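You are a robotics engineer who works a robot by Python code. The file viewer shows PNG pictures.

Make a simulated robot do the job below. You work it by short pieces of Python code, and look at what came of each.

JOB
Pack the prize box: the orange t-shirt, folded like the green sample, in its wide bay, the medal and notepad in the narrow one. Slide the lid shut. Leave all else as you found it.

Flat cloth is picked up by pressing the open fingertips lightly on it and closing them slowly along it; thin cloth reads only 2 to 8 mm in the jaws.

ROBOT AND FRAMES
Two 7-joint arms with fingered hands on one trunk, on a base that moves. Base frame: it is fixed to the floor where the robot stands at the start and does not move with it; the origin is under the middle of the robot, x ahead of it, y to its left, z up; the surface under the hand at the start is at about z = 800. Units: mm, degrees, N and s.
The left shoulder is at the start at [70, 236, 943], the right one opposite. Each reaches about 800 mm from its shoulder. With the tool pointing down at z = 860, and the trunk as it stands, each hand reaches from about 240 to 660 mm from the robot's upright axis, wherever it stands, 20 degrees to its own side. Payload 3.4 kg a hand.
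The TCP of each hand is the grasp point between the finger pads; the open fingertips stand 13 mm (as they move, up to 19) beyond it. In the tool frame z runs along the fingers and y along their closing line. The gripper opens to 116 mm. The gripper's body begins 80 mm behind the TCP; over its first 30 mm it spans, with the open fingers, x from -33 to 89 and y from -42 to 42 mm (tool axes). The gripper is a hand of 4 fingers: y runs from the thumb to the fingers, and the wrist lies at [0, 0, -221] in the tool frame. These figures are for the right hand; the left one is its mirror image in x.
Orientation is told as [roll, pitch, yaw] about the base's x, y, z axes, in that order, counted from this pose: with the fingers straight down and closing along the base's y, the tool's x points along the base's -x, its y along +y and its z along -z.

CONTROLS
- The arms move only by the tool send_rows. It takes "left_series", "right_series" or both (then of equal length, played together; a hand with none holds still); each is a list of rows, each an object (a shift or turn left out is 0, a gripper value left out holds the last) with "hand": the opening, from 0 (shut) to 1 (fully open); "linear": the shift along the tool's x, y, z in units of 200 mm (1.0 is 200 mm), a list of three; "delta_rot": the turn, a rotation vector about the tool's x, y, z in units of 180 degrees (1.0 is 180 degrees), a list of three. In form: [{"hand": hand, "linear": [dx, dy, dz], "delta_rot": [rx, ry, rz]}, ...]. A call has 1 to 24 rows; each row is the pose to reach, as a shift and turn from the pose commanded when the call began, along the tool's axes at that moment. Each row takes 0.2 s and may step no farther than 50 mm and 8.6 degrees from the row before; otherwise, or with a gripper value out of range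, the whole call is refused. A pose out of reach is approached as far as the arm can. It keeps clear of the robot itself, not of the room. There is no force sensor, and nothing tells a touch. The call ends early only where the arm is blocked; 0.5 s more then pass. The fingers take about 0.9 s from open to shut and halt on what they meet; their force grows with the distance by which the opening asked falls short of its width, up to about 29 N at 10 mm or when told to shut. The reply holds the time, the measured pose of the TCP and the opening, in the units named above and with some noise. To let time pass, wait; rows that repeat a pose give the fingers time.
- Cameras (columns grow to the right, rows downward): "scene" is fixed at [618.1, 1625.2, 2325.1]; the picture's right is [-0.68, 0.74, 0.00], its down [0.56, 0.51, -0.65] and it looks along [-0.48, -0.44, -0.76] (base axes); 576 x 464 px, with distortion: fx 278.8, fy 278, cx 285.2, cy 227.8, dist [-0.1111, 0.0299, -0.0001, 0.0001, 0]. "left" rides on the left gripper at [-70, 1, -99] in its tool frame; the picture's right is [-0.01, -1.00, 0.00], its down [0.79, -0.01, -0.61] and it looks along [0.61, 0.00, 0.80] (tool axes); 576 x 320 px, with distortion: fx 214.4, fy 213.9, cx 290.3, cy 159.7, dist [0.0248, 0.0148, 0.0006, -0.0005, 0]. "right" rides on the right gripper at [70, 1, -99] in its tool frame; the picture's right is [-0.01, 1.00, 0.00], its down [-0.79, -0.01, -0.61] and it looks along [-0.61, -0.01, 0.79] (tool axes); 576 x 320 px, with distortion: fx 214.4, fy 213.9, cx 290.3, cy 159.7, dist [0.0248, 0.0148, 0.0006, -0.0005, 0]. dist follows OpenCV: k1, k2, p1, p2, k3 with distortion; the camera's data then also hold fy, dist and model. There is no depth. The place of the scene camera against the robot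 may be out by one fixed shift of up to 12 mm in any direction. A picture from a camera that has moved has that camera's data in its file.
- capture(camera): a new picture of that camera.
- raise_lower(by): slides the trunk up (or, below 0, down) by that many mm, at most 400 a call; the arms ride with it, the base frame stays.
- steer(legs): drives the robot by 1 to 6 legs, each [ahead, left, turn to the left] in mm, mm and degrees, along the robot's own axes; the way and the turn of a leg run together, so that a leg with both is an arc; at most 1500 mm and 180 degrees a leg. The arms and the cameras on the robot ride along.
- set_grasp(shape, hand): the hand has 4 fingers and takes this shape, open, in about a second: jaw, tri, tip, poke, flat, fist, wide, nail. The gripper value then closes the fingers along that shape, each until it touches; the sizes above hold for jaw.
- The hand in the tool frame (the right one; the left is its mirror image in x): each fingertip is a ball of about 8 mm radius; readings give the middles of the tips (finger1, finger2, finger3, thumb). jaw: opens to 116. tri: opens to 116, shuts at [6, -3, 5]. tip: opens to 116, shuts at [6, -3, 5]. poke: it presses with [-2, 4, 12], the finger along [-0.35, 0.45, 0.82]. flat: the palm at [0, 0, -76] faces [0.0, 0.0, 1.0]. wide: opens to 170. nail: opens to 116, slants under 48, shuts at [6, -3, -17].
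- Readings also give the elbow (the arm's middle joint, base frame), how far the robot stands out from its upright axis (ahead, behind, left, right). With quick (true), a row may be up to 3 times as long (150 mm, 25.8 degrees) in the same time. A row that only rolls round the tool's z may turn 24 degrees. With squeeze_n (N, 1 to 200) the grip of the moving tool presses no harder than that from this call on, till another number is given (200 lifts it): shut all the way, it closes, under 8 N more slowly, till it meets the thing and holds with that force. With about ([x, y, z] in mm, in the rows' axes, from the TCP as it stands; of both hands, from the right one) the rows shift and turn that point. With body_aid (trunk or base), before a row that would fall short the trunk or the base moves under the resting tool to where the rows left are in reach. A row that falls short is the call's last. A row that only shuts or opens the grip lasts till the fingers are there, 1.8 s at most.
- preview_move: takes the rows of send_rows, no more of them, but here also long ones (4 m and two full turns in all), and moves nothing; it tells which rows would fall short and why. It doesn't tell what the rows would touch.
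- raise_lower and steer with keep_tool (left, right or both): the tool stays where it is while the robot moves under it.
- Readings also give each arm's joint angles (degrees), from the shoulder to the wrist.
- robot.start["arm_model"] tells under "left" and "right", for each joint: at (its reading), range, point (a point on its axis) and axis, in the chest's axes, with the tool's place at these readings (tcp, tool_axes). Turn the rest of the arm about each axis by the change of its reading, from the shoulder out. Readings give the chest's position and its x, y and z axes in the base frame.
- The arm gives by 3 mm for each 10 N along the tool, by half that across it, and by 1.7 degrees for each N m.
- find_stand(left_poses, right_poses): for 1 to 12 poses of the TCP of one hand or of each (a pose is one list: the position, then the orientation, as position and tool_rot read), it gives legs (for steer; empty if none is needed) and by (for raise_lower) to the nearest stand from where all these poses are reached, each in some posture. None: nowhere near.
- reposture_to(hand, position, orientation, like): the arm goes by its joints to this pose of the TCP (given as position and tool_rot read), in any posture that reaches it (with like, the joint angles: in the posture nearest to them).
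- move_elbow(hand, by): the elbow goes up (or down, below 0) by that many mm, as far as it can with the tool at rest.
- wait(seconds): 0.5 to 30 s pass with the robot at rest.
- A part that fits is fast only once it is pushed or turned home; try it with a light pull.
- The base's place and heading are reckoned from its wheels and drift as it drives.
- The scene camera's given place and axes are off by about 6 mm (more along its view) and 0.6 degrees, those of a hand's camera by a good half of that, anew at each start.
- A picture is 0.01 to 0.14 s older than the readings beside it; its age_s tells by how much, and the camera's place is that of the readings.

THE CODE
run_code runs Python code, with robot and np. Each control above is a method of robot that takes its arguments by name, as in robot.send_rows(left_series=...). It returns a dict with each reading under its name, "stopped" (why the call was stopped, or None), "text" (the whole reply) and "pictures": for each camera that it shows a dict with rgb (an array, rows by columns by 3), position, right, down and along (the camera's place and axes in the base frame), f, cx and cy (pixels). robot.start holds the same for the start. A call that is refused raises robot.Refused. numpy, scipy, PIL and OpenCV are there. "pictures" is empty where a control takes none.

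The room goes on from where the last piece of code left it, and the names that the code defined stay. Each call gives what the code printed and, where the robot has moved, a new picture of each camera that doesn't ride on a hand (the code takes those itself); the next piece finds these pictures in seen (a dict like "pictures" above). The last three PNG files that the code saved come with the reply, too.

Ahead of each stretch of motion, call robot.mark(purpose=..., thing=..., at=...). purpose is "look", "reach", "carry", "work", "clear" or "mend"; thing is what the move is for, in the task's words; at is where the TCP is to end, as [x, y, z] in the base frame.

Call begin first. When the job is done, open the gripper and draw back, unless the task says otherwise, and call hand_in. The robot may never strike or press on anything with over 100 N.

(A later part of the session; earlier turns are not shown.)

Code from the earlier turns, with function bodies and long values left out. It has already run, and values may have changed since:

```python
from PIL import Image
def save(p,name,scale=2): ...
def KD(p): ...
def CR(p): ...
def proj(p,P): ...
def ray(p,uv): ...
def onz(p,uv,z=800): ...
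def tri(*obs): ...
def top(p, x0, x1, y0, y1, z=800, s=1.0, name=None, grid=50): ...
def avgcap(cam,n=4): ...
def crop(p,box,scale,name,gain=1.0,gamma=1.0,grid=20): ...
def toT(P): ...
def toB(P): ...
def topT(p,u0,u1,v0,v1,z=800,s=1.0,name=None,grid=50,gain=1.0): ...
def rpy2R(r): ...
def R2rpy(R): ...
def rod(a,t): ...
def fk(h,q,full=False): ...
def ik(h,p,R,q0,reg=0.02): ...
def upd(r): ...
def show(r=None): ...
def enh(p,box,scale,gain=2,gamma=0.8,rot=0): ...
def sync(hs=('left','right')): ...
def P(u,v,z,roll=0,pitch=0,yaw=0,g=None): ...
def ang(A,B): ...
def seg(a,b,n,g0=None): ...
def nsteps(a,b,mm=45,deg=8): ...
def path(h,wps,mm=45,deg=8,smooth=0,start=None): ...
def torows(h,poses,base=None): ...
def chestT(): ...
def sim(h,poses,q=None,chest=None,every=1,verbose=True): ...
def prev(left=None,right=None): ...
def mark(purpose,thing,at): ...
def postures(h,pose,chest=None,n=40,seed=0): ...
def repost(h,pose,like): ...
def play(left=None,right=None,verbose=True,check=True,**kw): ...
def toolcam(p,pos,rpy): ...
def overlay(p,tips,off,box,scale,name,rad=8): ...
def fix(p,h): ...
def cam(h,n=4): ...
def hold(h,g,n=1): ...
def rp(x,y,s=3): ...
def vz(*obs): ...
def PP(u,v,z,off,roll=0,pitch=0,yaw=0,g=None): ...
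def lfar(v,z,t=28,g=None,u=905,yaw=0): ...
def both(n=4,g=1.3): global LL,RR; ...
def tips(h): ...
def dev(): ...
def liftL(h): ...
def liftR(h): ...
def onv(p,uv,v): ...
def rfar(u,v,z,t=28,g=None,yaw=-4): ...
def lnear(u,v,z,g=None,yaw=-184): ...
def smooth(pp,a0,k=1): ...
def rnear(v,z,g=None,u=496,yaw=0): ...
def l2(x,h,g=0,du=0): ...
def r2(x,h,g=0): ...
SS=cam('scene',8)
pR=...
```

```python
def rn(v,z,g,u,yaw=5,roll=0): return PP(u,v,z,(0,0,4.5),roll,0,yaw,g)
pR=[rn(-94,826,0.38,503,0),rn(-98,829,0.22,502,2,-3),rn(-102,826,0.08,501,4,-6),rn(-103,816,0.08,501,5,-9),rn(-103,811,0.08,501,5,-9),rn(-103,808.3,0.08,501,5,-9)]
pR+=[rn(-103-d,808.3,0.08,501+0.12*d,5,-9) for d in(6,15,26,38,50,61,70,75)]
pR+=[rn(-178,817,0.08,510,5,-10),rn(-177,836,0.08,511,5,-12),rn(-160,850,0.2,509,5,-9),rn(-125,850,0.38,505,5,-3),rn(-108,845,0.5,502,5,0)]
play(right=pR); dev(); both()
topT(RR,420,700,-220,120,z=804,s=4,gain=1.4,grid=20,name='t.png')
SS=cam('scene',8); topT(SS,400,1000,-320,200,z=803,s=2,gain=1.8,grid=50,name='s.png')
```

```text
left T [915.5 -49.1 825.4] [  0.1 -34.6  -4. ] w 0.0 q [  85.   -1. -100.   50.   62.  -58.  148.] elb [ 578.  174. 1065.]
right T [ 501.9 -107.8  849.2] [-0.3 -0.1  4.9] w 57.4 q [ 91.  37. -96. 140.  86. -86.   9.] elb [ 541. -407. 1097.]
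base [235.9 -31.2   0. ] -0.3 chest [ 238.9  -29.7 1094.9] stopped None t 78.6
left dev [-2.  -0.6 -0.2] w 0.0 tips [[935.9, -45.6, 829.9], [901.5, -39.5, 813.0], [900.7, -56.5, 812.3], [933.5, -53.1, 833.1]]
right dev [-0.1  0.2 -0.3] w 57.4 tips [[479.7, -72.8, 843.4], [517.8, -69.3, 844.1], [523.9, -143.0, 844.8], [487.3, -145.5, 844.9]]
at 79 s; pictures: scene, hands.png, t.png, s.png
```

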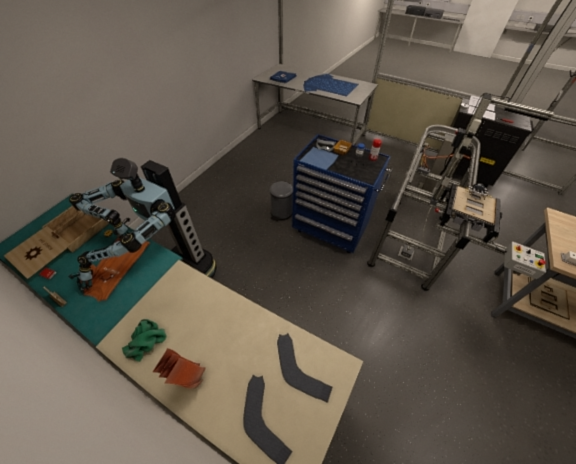

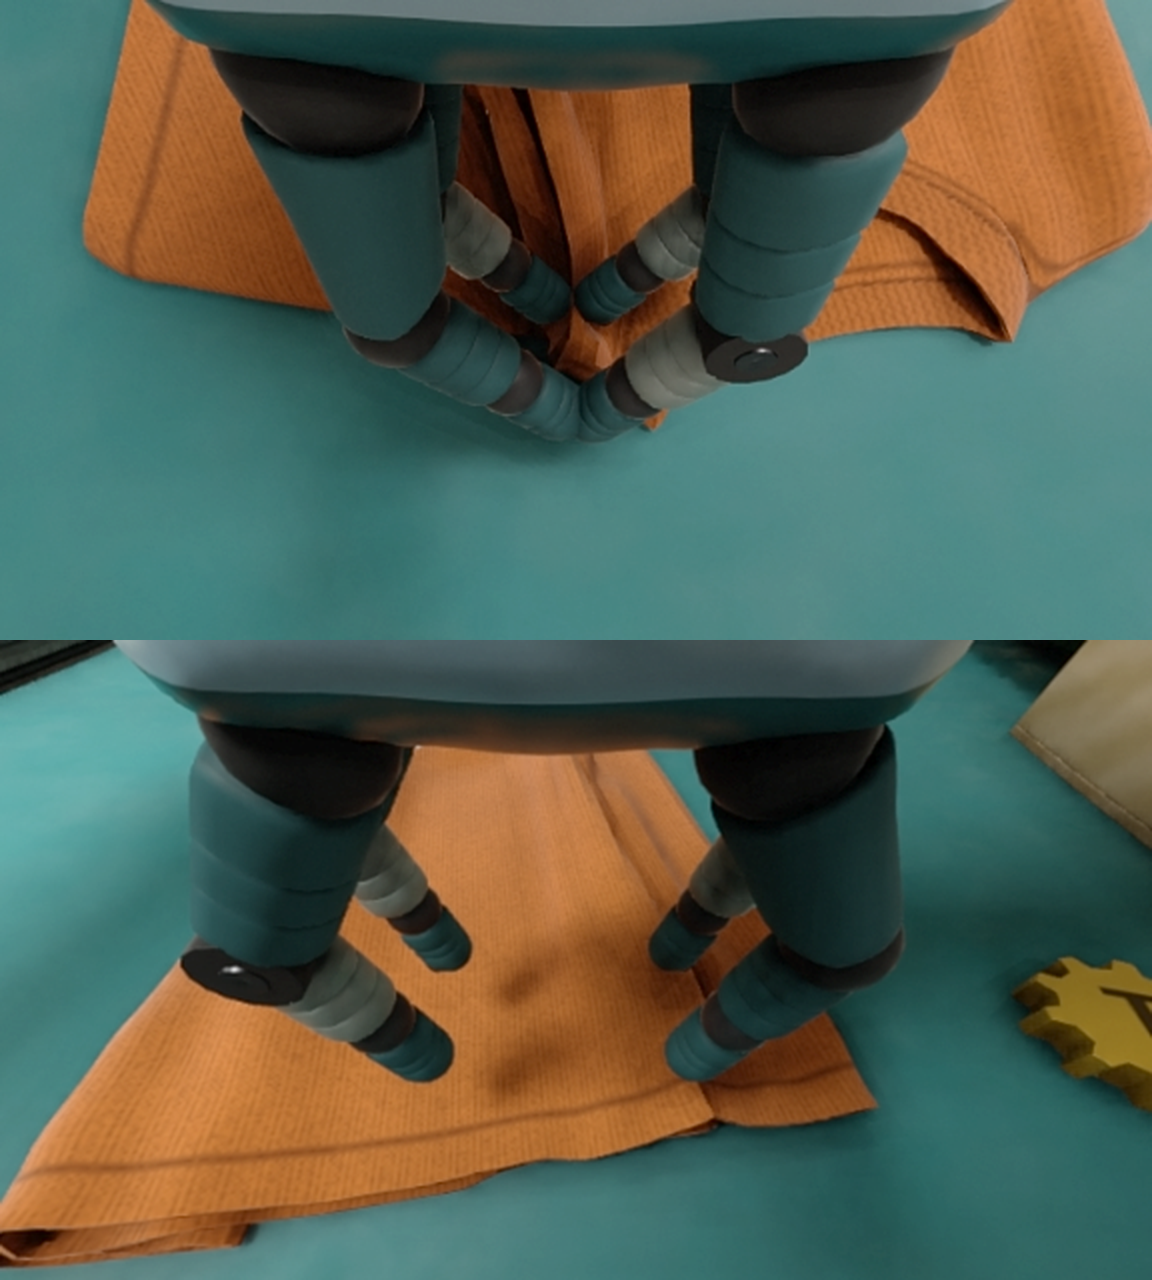

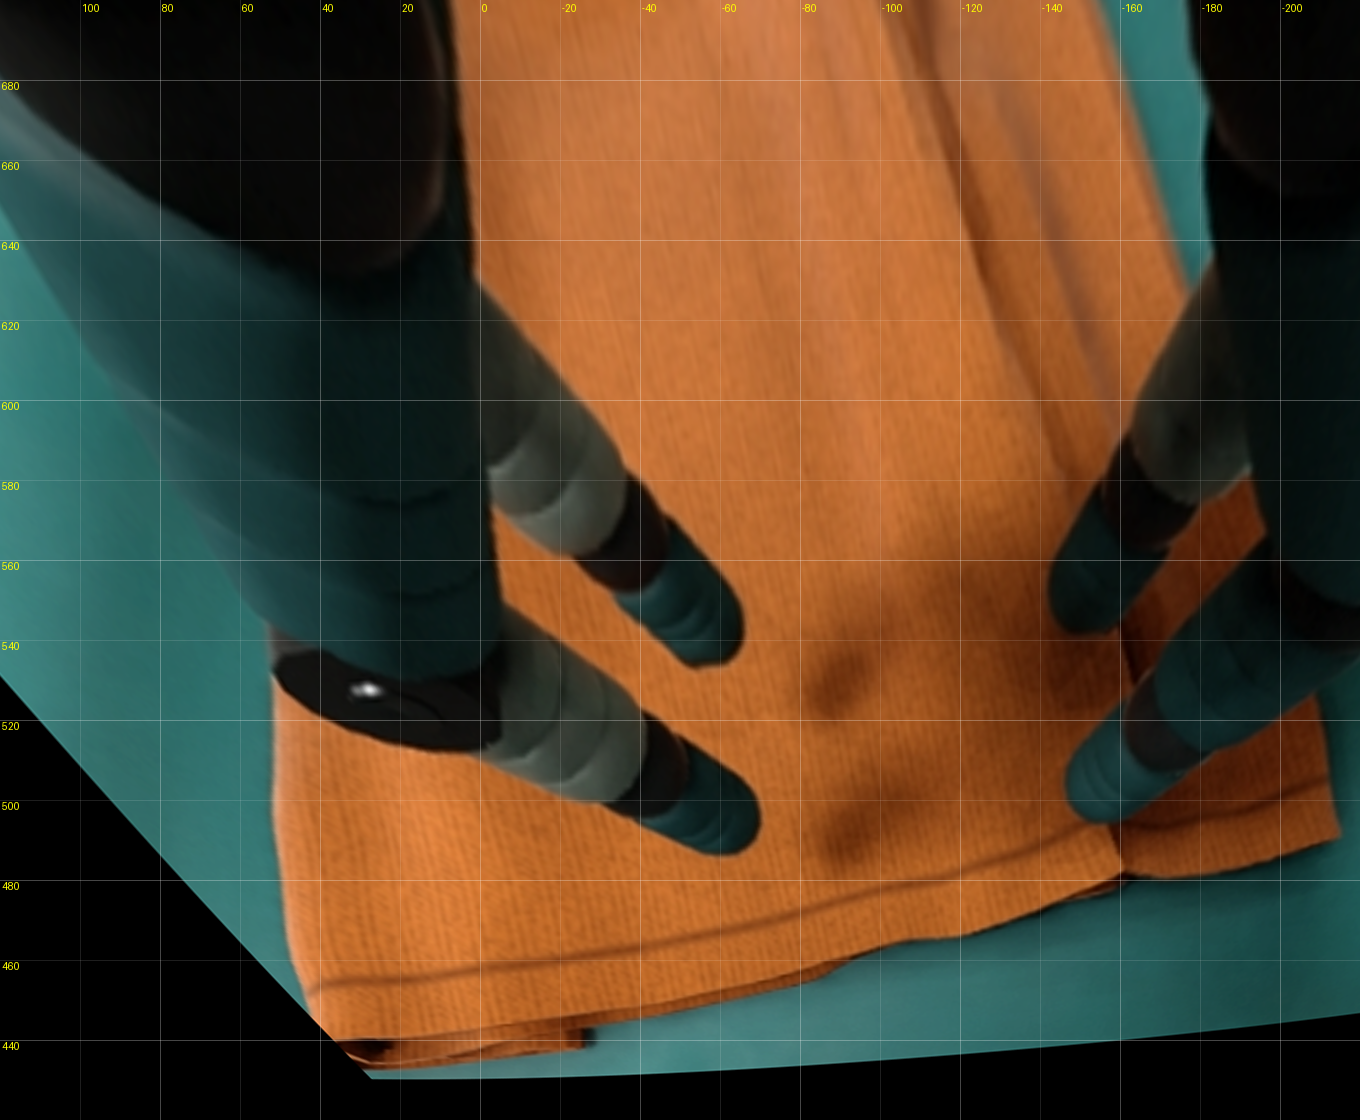

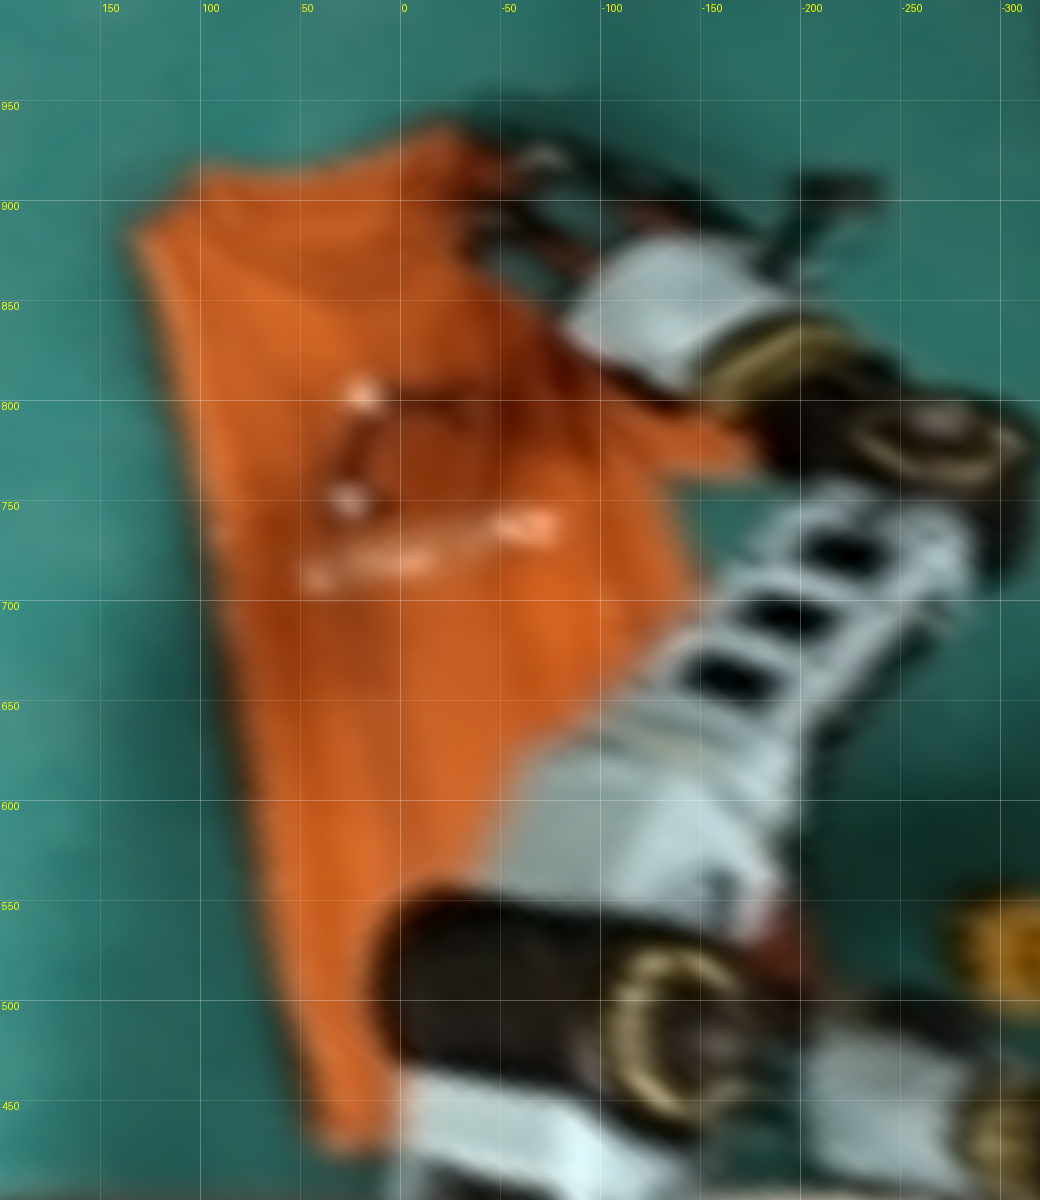

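```python
mark('mend','orange t-shirt',(507,-137,811))
pR=[rn(-122,836,0.5,505,8),rn(-134,826,0.5,507,11),rn(-137,816,0.5,507,12),rn(-137,810,0.5,507,12),rn(-137,806.3,0.5,507,12)]
play(right=pR); dev()
def cl(g): return rn(-137+(0.5-g)*28,806.3,g,507-(0.5-g)*6,12)
play(right=[cl(g) for g in(0.45,0.4,0.35,0.3,0.25,0.2)]); dev(); both()
enh(RR,(170,30,420,200),6,1.7,0.8,180).save('t.png')
```

```text
left T [915.  -48.8 825.7] [  0.1 -34.7  -4. ] w 0.0 q [  85.   -1. -100.   50.   62.  -58.  148.] elb [ 578.  174. 1065.]
right T [ 507.3 -136.9  814.6] [-0.1  0.  11.8] w 57.7 q [  88.   45. -102.  142.   78.  -83.   -4.] elb [ 519. -438. 1080.]
base [235.9 -31.2   0. ] -0.3 chest [ 238.   -29.4 1095.2] stopped None t 80.0
left dev [-2.6 -0.3  0.1] w 0.0 tips [[935.4, -45.3, 830.2], [901.0, -39.2, 813.3], [900.2, -56.2, 812.5], [932.9, -52.8, 833.4]]
right dev [0.3 0.1 3.8] w 57.7 tips [[481.2, -104.9, 810.8], [518.5, -96.8, 809.6], [533.4, -169.3, 810.1], [497.3, -176.1, 810.2]]
left T [915.1 -48.7 825.5] [  0.1 -34.7  -4. ] w 0.0 q [  85.   -1. -100.   50.   62.  -58.  148.] elb [ 577.  173. 1065.]
right T [ 505.6 -128.2  815.2] [ 0.   0.  11.8] w 23.8 q [  87.   42. -102.  141.   78.  -83.   -2.] elb [ 525. -429. 1079.]
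base [235.9 -31.2   0. ] -0.3 chest [ 237.9  -29.2 1095.1] stopped None t 81.7
left dev [-2.4 -0.2 -0.1] w 0.0 tips [[935.5, -45.2, 830.0], [901.1, -39.1, 813.1], [900.3, -56.1, 812.3], [933.0, -52.7, 833.2]]
right dev [0.4 0.4 4.4] w 23.8 tips [[483.4, -111.5, 810.7], [520.1, -104.2, 809.9], [528.5, -144.0, 810.2], [491.2, -151.6, 809.9]]
at 82 s; pictures: scene, hands.png, t.png
```

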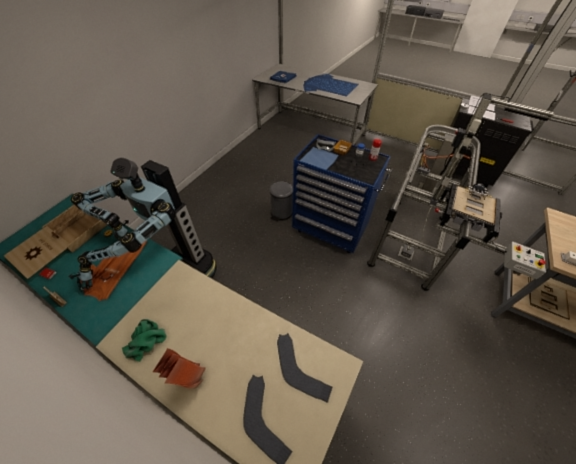

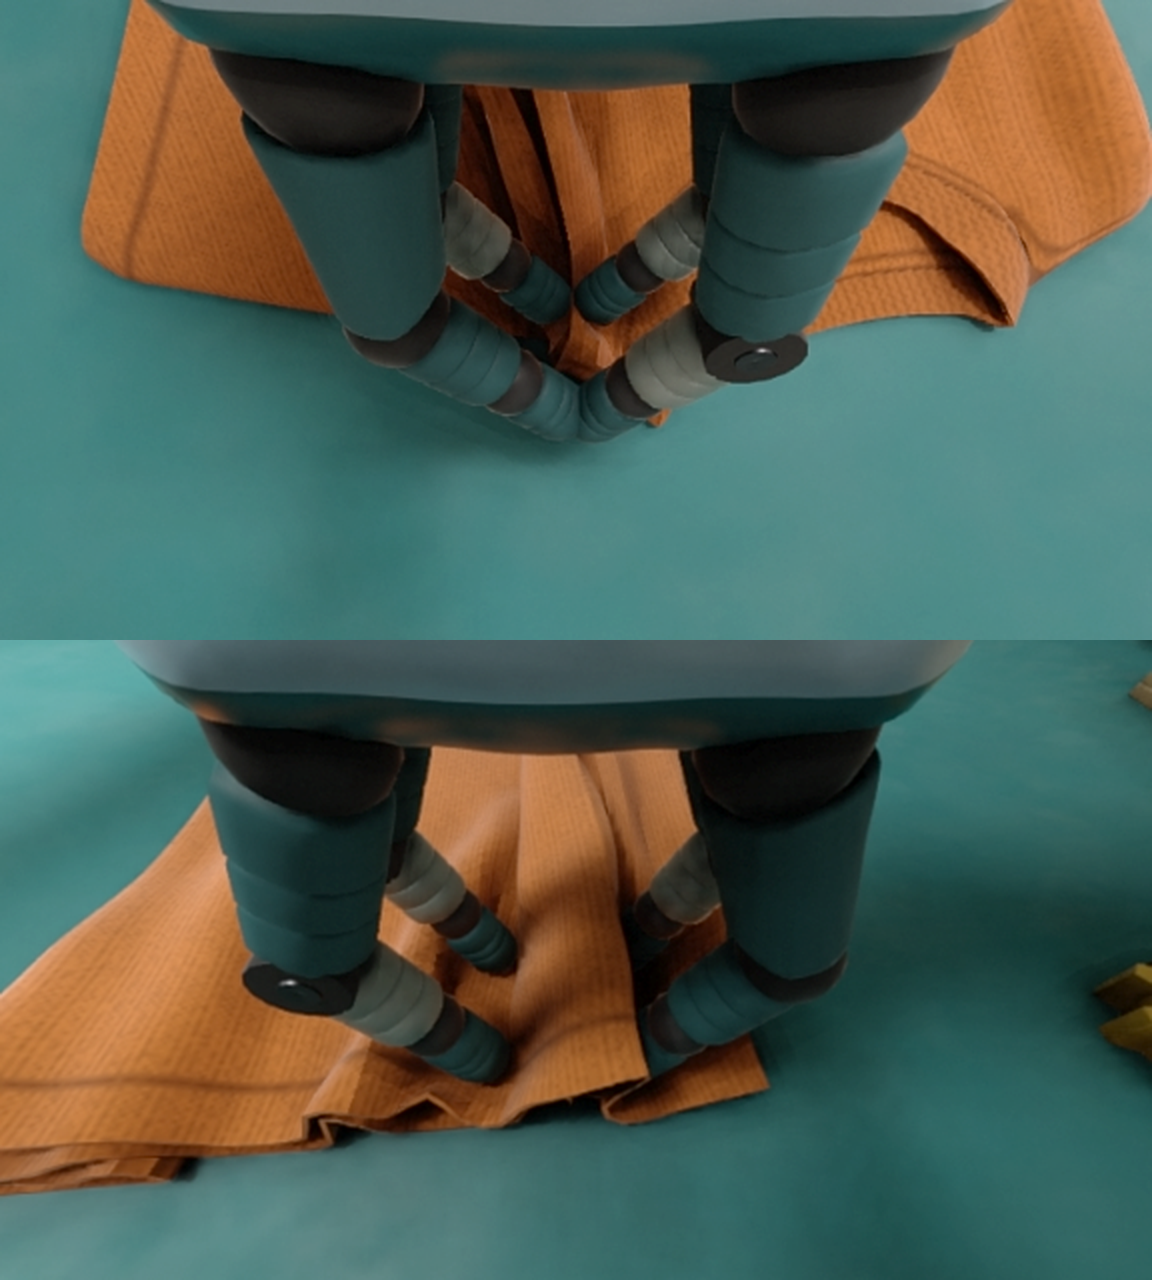

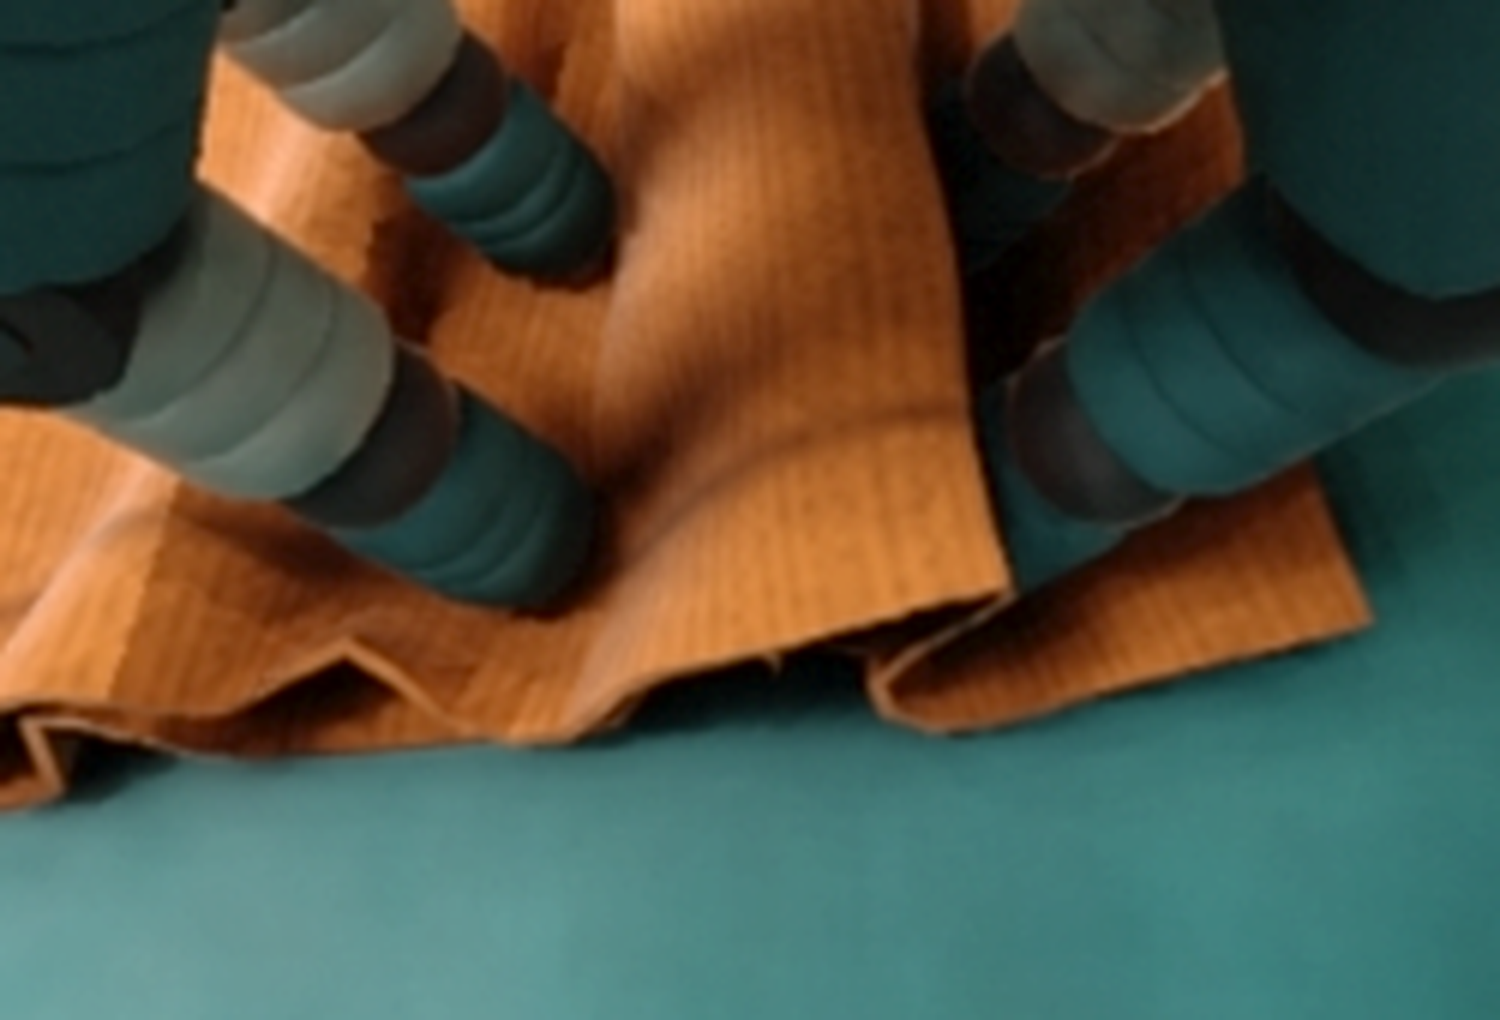

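```python
play(right=[cl(g) for g in(0.15,0.1,0.05,0,0)]); dev()
mark('work','orange t-shirt',(497,-70,863))
# the hem end swings back into line as it rises
def l2(x,h,g=0,du=0): return lfar(-47.6+x,808+h,35,g,904.6+du,-4+0*x)
def r3(x,h,u,yaw,g=0): return rn(-123+x,808+h,g,u,yaw)
pL=[l2(0,6),l2(3,14),l2(12,26),l2(24,39),l2(35,50)]
pR=[r3(0,5,504,12),r3(6,14,503,11),r3(22,26,500,9),r3(40,39,498,8),r3(56,50,496,7)]
play(pL,pR); dev(); both()
enh(RR,(150,20,430,200),5,1.6,0.8,180).save('t.png')
```

```text
left T [915.4 -49.1 825.5] [  0.2 -34.7  -4.1] w 0.0 q [  85.   -1. -100.   50.   62.  -58.  148.] elb [ 578.  174. 1065.]
right T [ 504.8 -123.7  812.1] [ 0.   0.  11.8] w 16.2 q [  87.   41. -102.  141.   78.  -83.   -1.] elb [ 530. -424. 1077.]
base [235.9 -31.2   0. ] -0.3 chest [ 238.7  -29.8 1094.9] stopped None t 83.1
left dev [-2.1 -0.6 -0.1] w 0.0 tips [[935.8, -45.6, 830.1], [901.5, -39.5, 813.1], [900.6, -56.5, 812.3], [933.4, -53.1, 833.2]]
right dev [ 0.8 -0.7  1.3] w 16.2 tips [[484.9, -120.9, 810.7], [522.0, -111.4, 811.6], [524.9, -127.9, 811.5], [488.4, -136.1, 810.6]]
left T [916.2 -14.4 871.9] [  0.1 -34.7  -4.1] w 0.0 q [ 89.   8. -97.  61.  64. -62. 147.] elb [ 581.  217. 1088.]
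right T [496.5 -66.4 862.1] [-0.1  0.1  7.1] w 15.7 q [ 92.  26. -93. 135.  89. -87.  11.] elb [ 562. -363. 1100.]
base [235.9 -31.2   0. ] -0.3 chest [ 239.2  -29.3 1094.1] stopped None t 84.7
left dev [-1.3 -0.9 -0.7] w 0.0 tips [[936.6, -10.9, 876.4], [902.2, -4.8, 859.5], [901.4, -21.8, 858.7], [934.1, -18.4, 879.6]]
right dev [ 0.5  0.6 -0.4] w 15.7 tips [[476.9, -62.0, 860.7], [514.7, -54.6, 859.2], [516.2, -72.2, 861.5], [479.1, -77.5, 860.6]]
at 85 s; pictures: scene, hands.png, t.png
```

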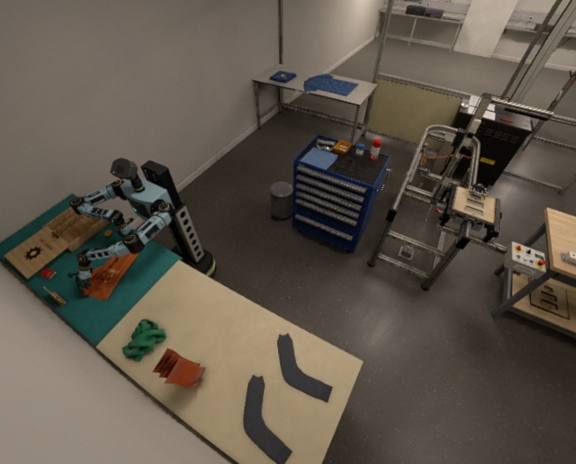

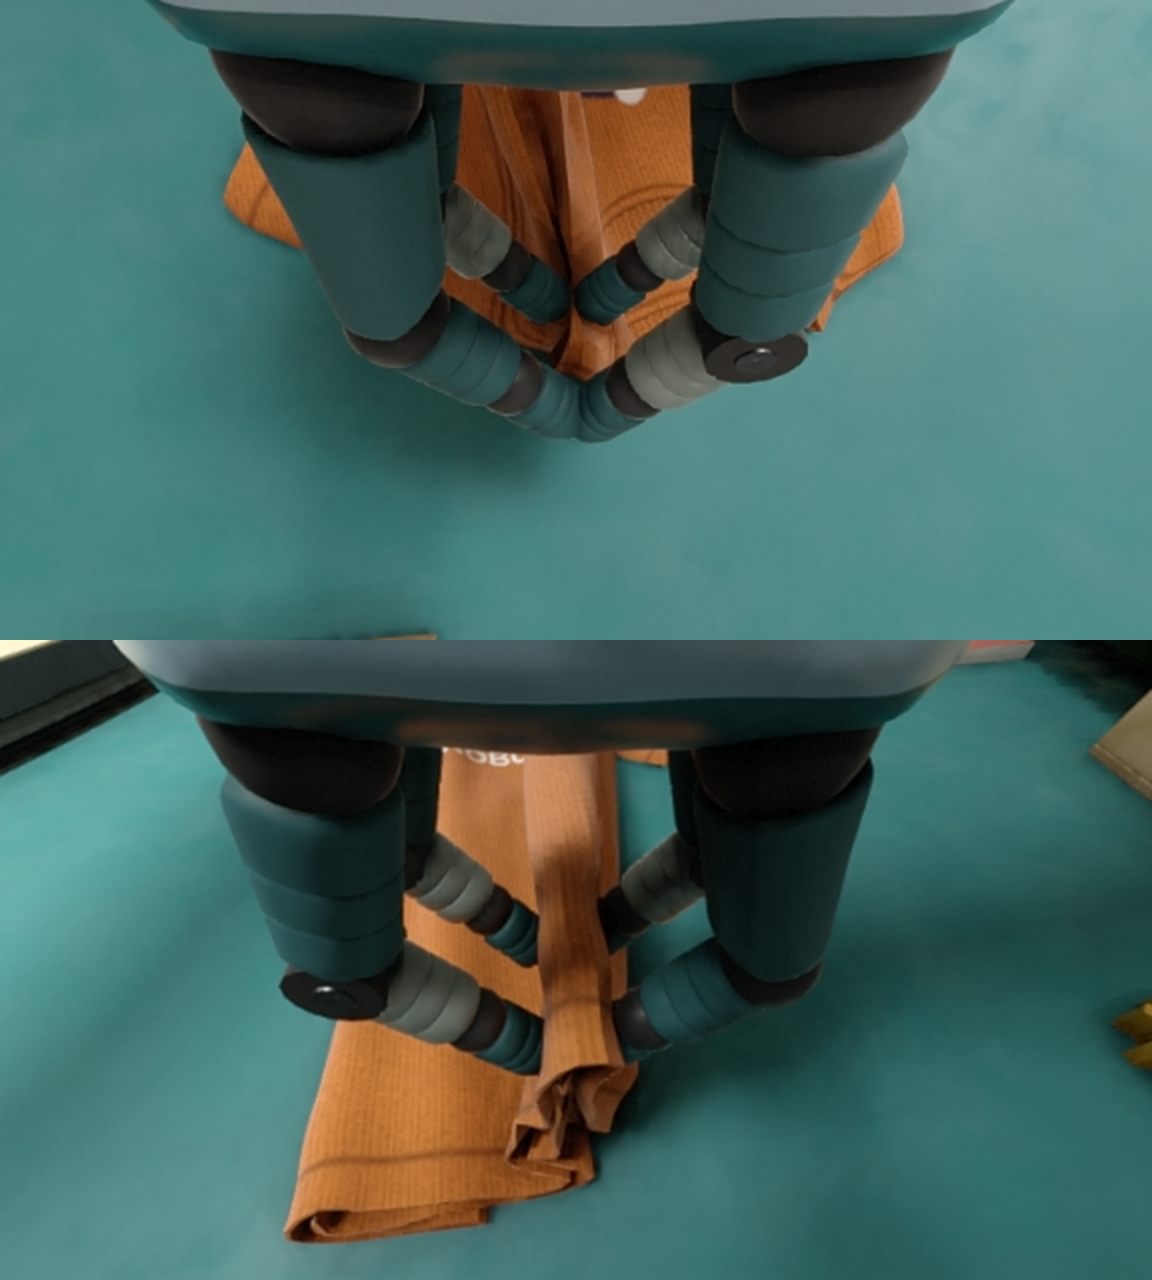

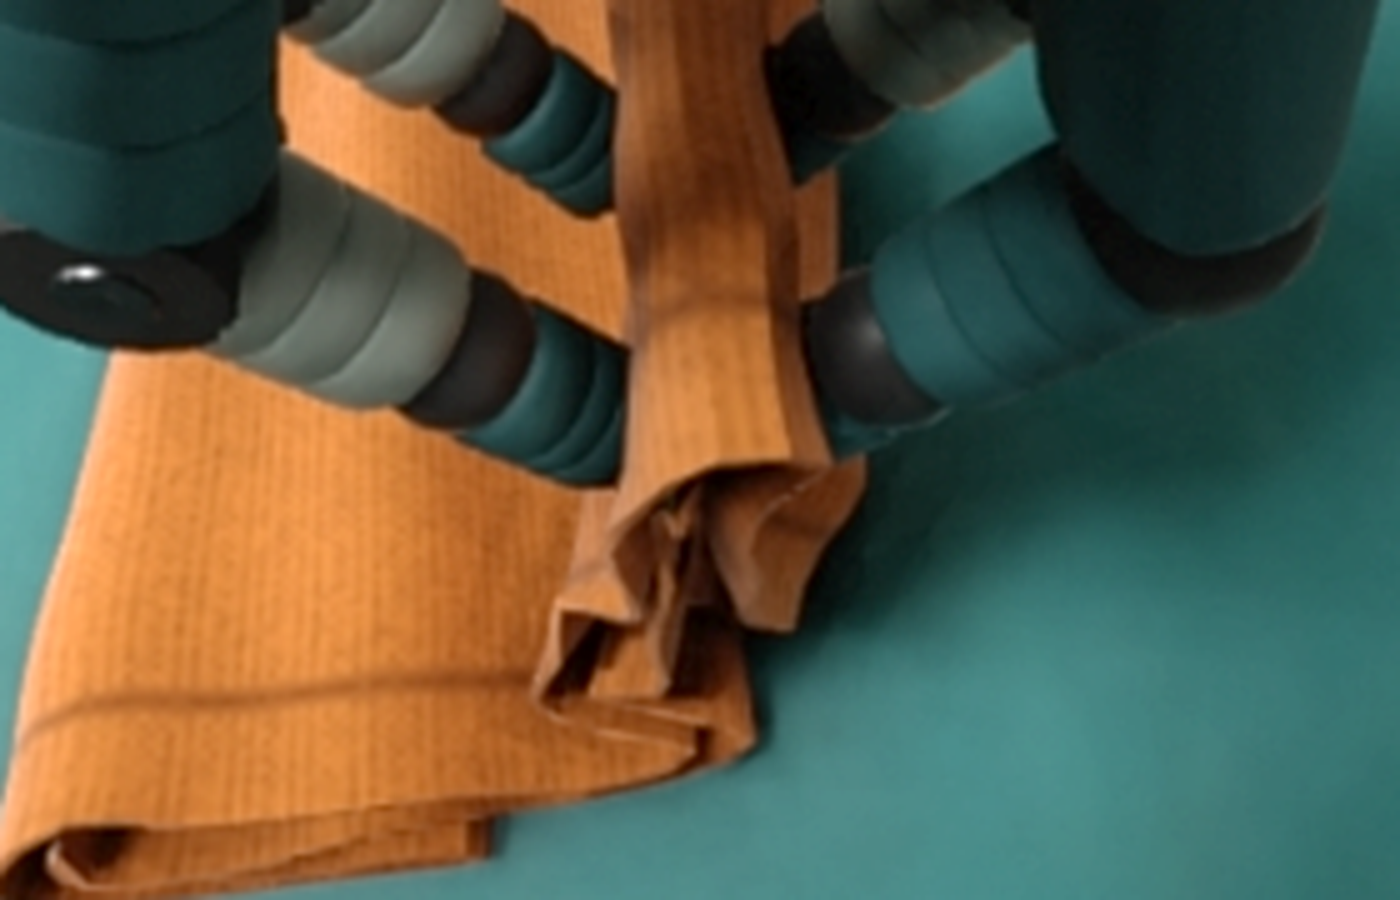

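```python
mark('work','orange t-shirt',(496,15,970))
hs=[62,80,100,120,138,153,162]
pL=[lfar(-12.6+(h-50)*1.0,808+h*1.02,35,0,904.6-(h-50)*0.03,-4+(h-50)*0.05) for h in hs]
pR=[rn(-67+(h-50)*0.74,808+h,0,496,7+(h-50)*0.03) for h in hs]
play(pL,pR); dev(); both(); SS=cam('scene',8)
enh(SS,(40,200,180,330),8,1.8).save('s.png')
enh(RR,(150,0,430,200),5,1.6,0.8,180).save('t.png')
```

```text
left T [912.8  98.8 987.3] [ -0.1 -34.9   1.6] w 0.0 q [101.  26. -92.  74.  71. -73. 143.] elb [ 560.  301. 1140.]
right T [496.6  16.5 974. ] [-0.1 -0.2 10.6] w 15.7 q [102.   8. -78. 116. 106. -96.  10.] elb [ 573. -275. 1156.]
base [235.9 -31.2   0. ] -0.3 chest [ 239.2  -28.4 1092.7] stopped None t 87.8
left dev [-1.4 -1.  -0.5] w 0.0 tips [[932.7, 104.3, 991.9], [898.0, 107.0, 974.8], [898.8, 90.0, 974.1], [931.0, 96.6, 995.1]]
right dev [ 0.6  0.7 -0.5] w 15.7 tips [[476.8, 19.8, 972.5], [514.1, 29.5, 971.3], [516.6, 11.9, 973.5], [480.0, 4.5, 972.5]]
at 88 s; pictures: scene, hands.png, s.png, t.png
```

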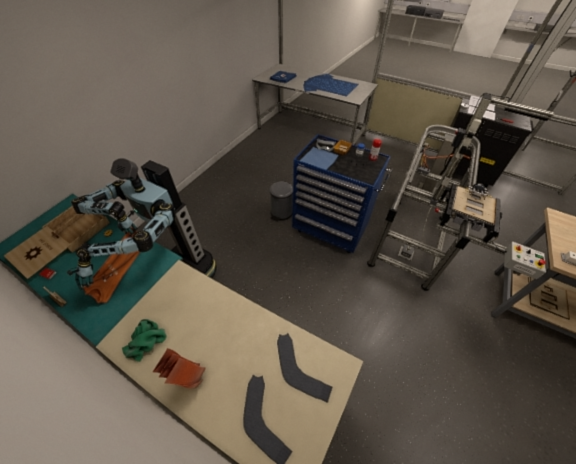

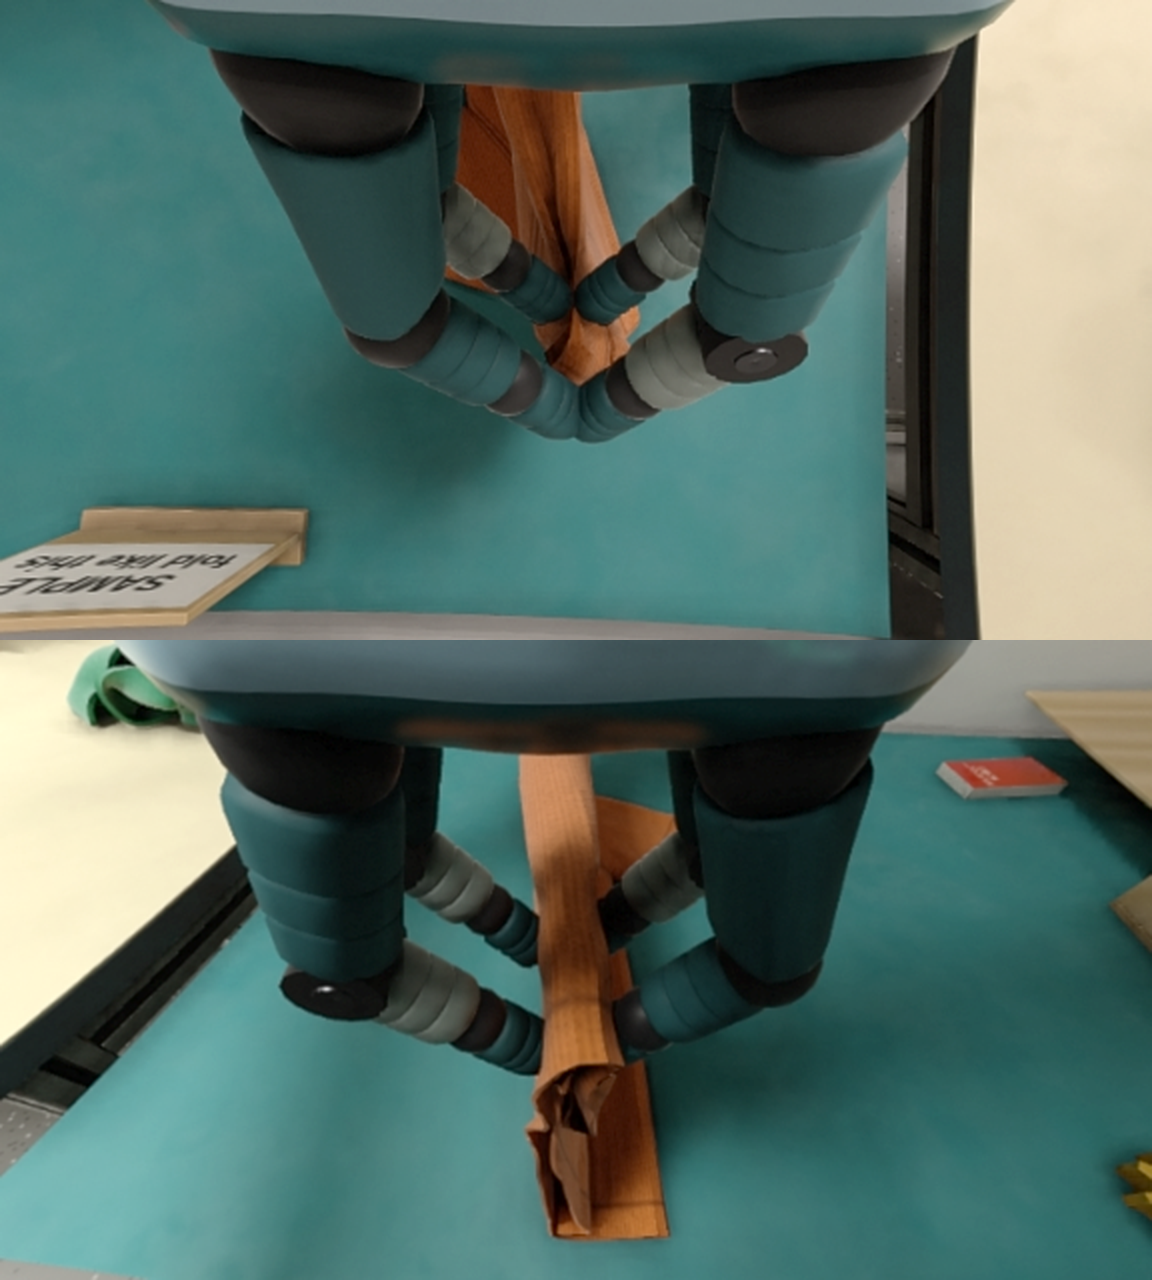

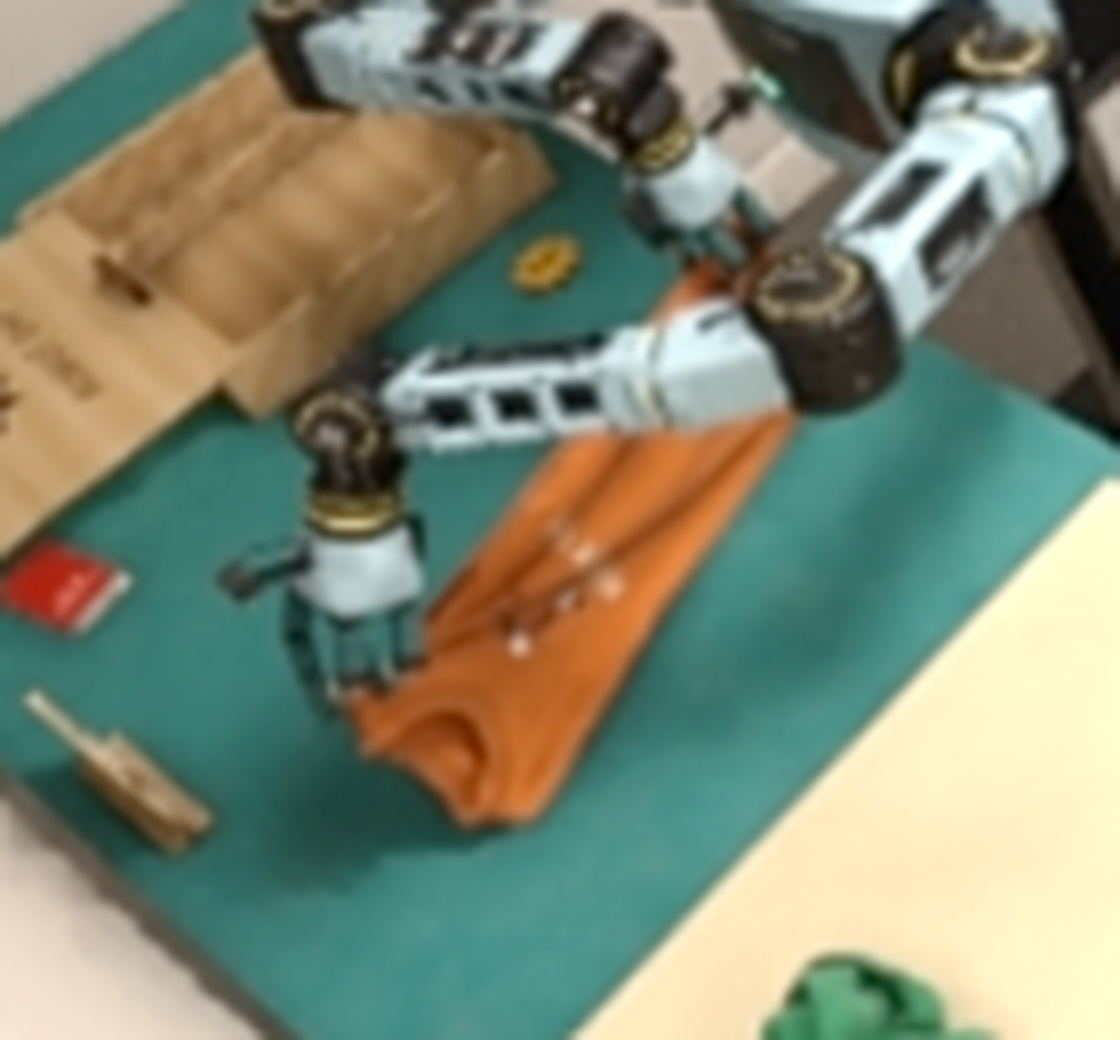

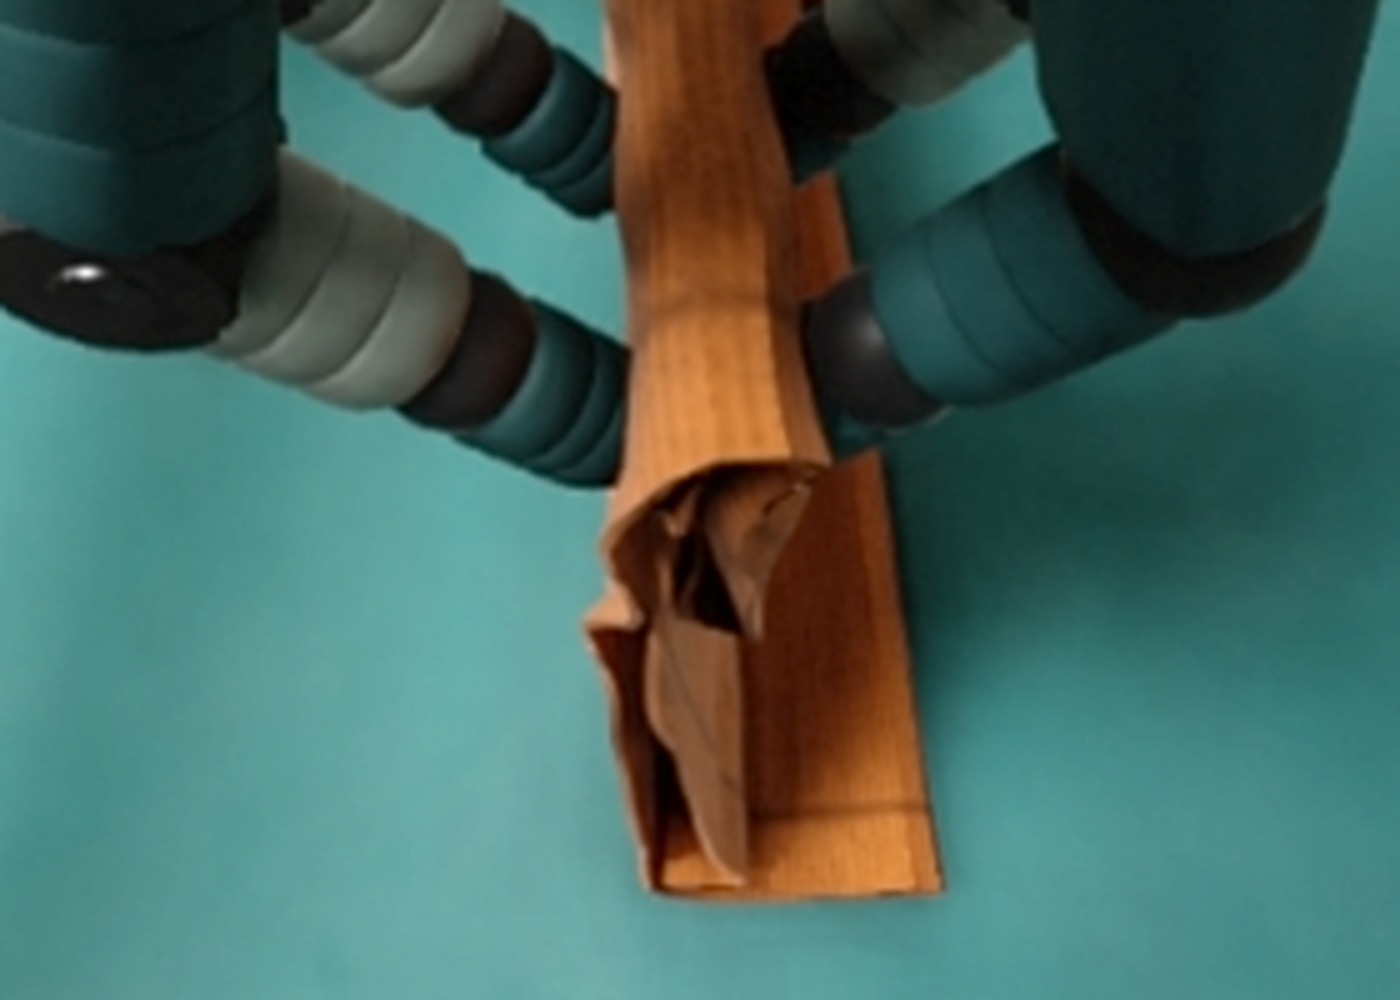

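```python
W=Image.new('RGB',(1600,900)); W.paste(enh(LL,(250,150,360,285),7,2.4,0.75,180),(0,0)); W.paste(enh(RR,(220,160,330,275),7,2.2,0.75,180),(800,0)); W.save('t.png')
print(toT(onz(RR,[rp(668,1236-640,2),rp(553,1237-640,2),rp(675,815-640,2),rp(598,797-640,2)],803)))
print(toT(onz(LL,[rp(445,280,2),rp(500,293,2),rp(465,110,2)],803)))
```

```text
[[461.74589603 -46.06236783 803.        ]
 [450.42562525  13.3899637  803.        ]
 [845.34874814 -38.67667264 803.        ]
 [864.85293133  46.85034684 803.        ]]
[[875.03754177   6.74547578 803.        ]
 [882.93546983  46.4791079  803.        ]
 [750.94163871  15.69208059 803.        ]]
at 88 s; pictures: t.png
```

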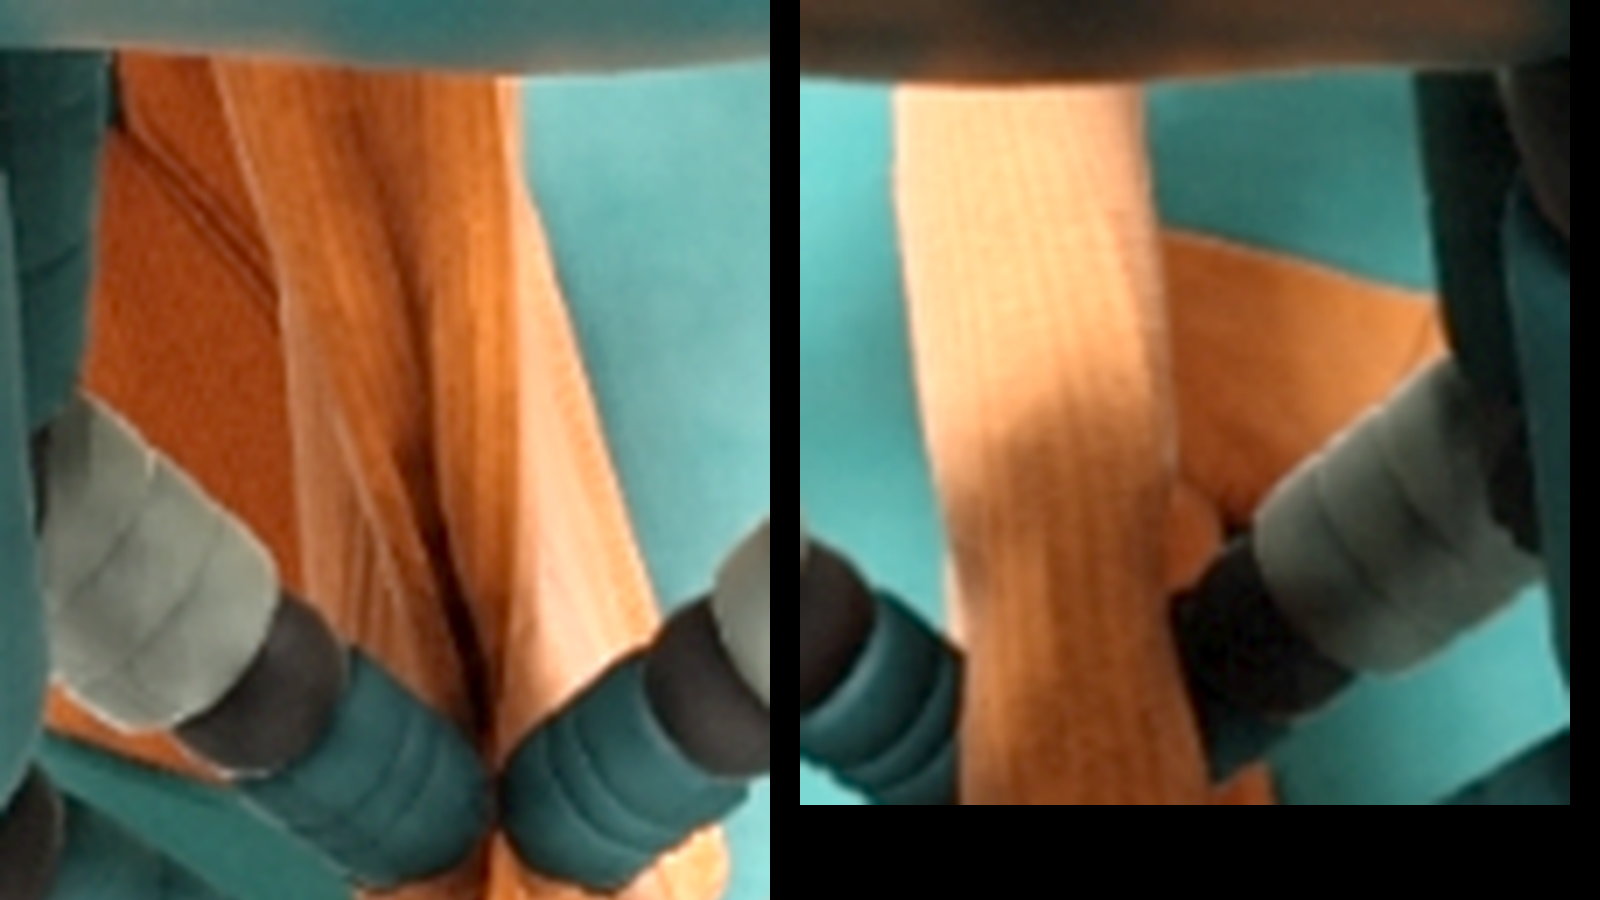

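```python
mark('work','orange t-shirt',(507,-147,821))
xh=[(5,157),(17,145),(34,128),(53,108),(72,88),(90,68),(107,50),(123,35),(138,23),(151,14),(160,9),(163,8)]
def l4(x,h,g=0): return lfar(99.4-x*0.96,808+h*1.02,35+5*min(x,163)/163,g,901.2+min(x,163)*0.03,1.6)
def r4(x,h,g=0): return PP(496+x*0.07,16-x,808+h,(0,0,4.5),0,5*x/163,10.4+1.6*min(x,163)/163,g)
pL=[l4(*a) for a in xh]; pR=[r4(*a) for a in xh]
rel=[(168,8,0.09),(174,8,0.18),(181,8,0.25),(190,8,0.25),(199,8,0.25),(207,12,0.25),(209,25,0.28),(205,50,0.3)]
prev(pL+[l4(*a) for a in rel],pR+[r4(*a) for a in rel])
play(pL,pR); dev(); both(); SS=cam('scene',8)
enh(SS,(40,200,180,330),8,1.8).save('s.png')
```

```text
every row is in reach
left fingertips at the last pose, as now bent (base frame): [[932.0, 119.0, 881.0], [900.0, 114.0, 861.0], [905.0, 98.0, 860.0], [932.0, 111.0, 883.0]]
right fingertips at the last pose, as now bent (base frame): [[520.0, -71.0, 863.0], [553.0, -54.0, 858.0], [561.0, -69.0, 859.0], [528.0, -86.0, 863.0]]
left T [916.3 -58.1 831.5] [  0.  -39.9   1.7] w 0.0 q [  85.   -3. -102.   52.   55.  -60.  161.] elb [ 576.  165. 1064.]
right T [ 508.4 -146.8  819.8] [-0.2  4.8 11.7] w 15.7 q [ 86.  46. -98. 139.  84. -86.  -9.] elb [ 513. -445. 1073.]
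base [235.9 -31.2   0. ] -0.3 chest [ 239.   -29.8 1091.9] stopped None t 92.1
left dev [-1.4 -1.4 -0.3] w 0.0 tips [[935.8, -52.7, 837.8], [902.9, -50.8, 817.7], [903.2, -66.3, 817.9], [933.8, -60.3, 840.8]]
right dev [ 0.6  0.1 -0.7] w 15.7 tips [[488.4, -144.0, 820.0], [525.2, -133.6, 815.3], [528.3, -151.0, 817.7], [491.9, -159.2, 819.9]]
at 93 s; pictures: scene, hands.png, s.png
```

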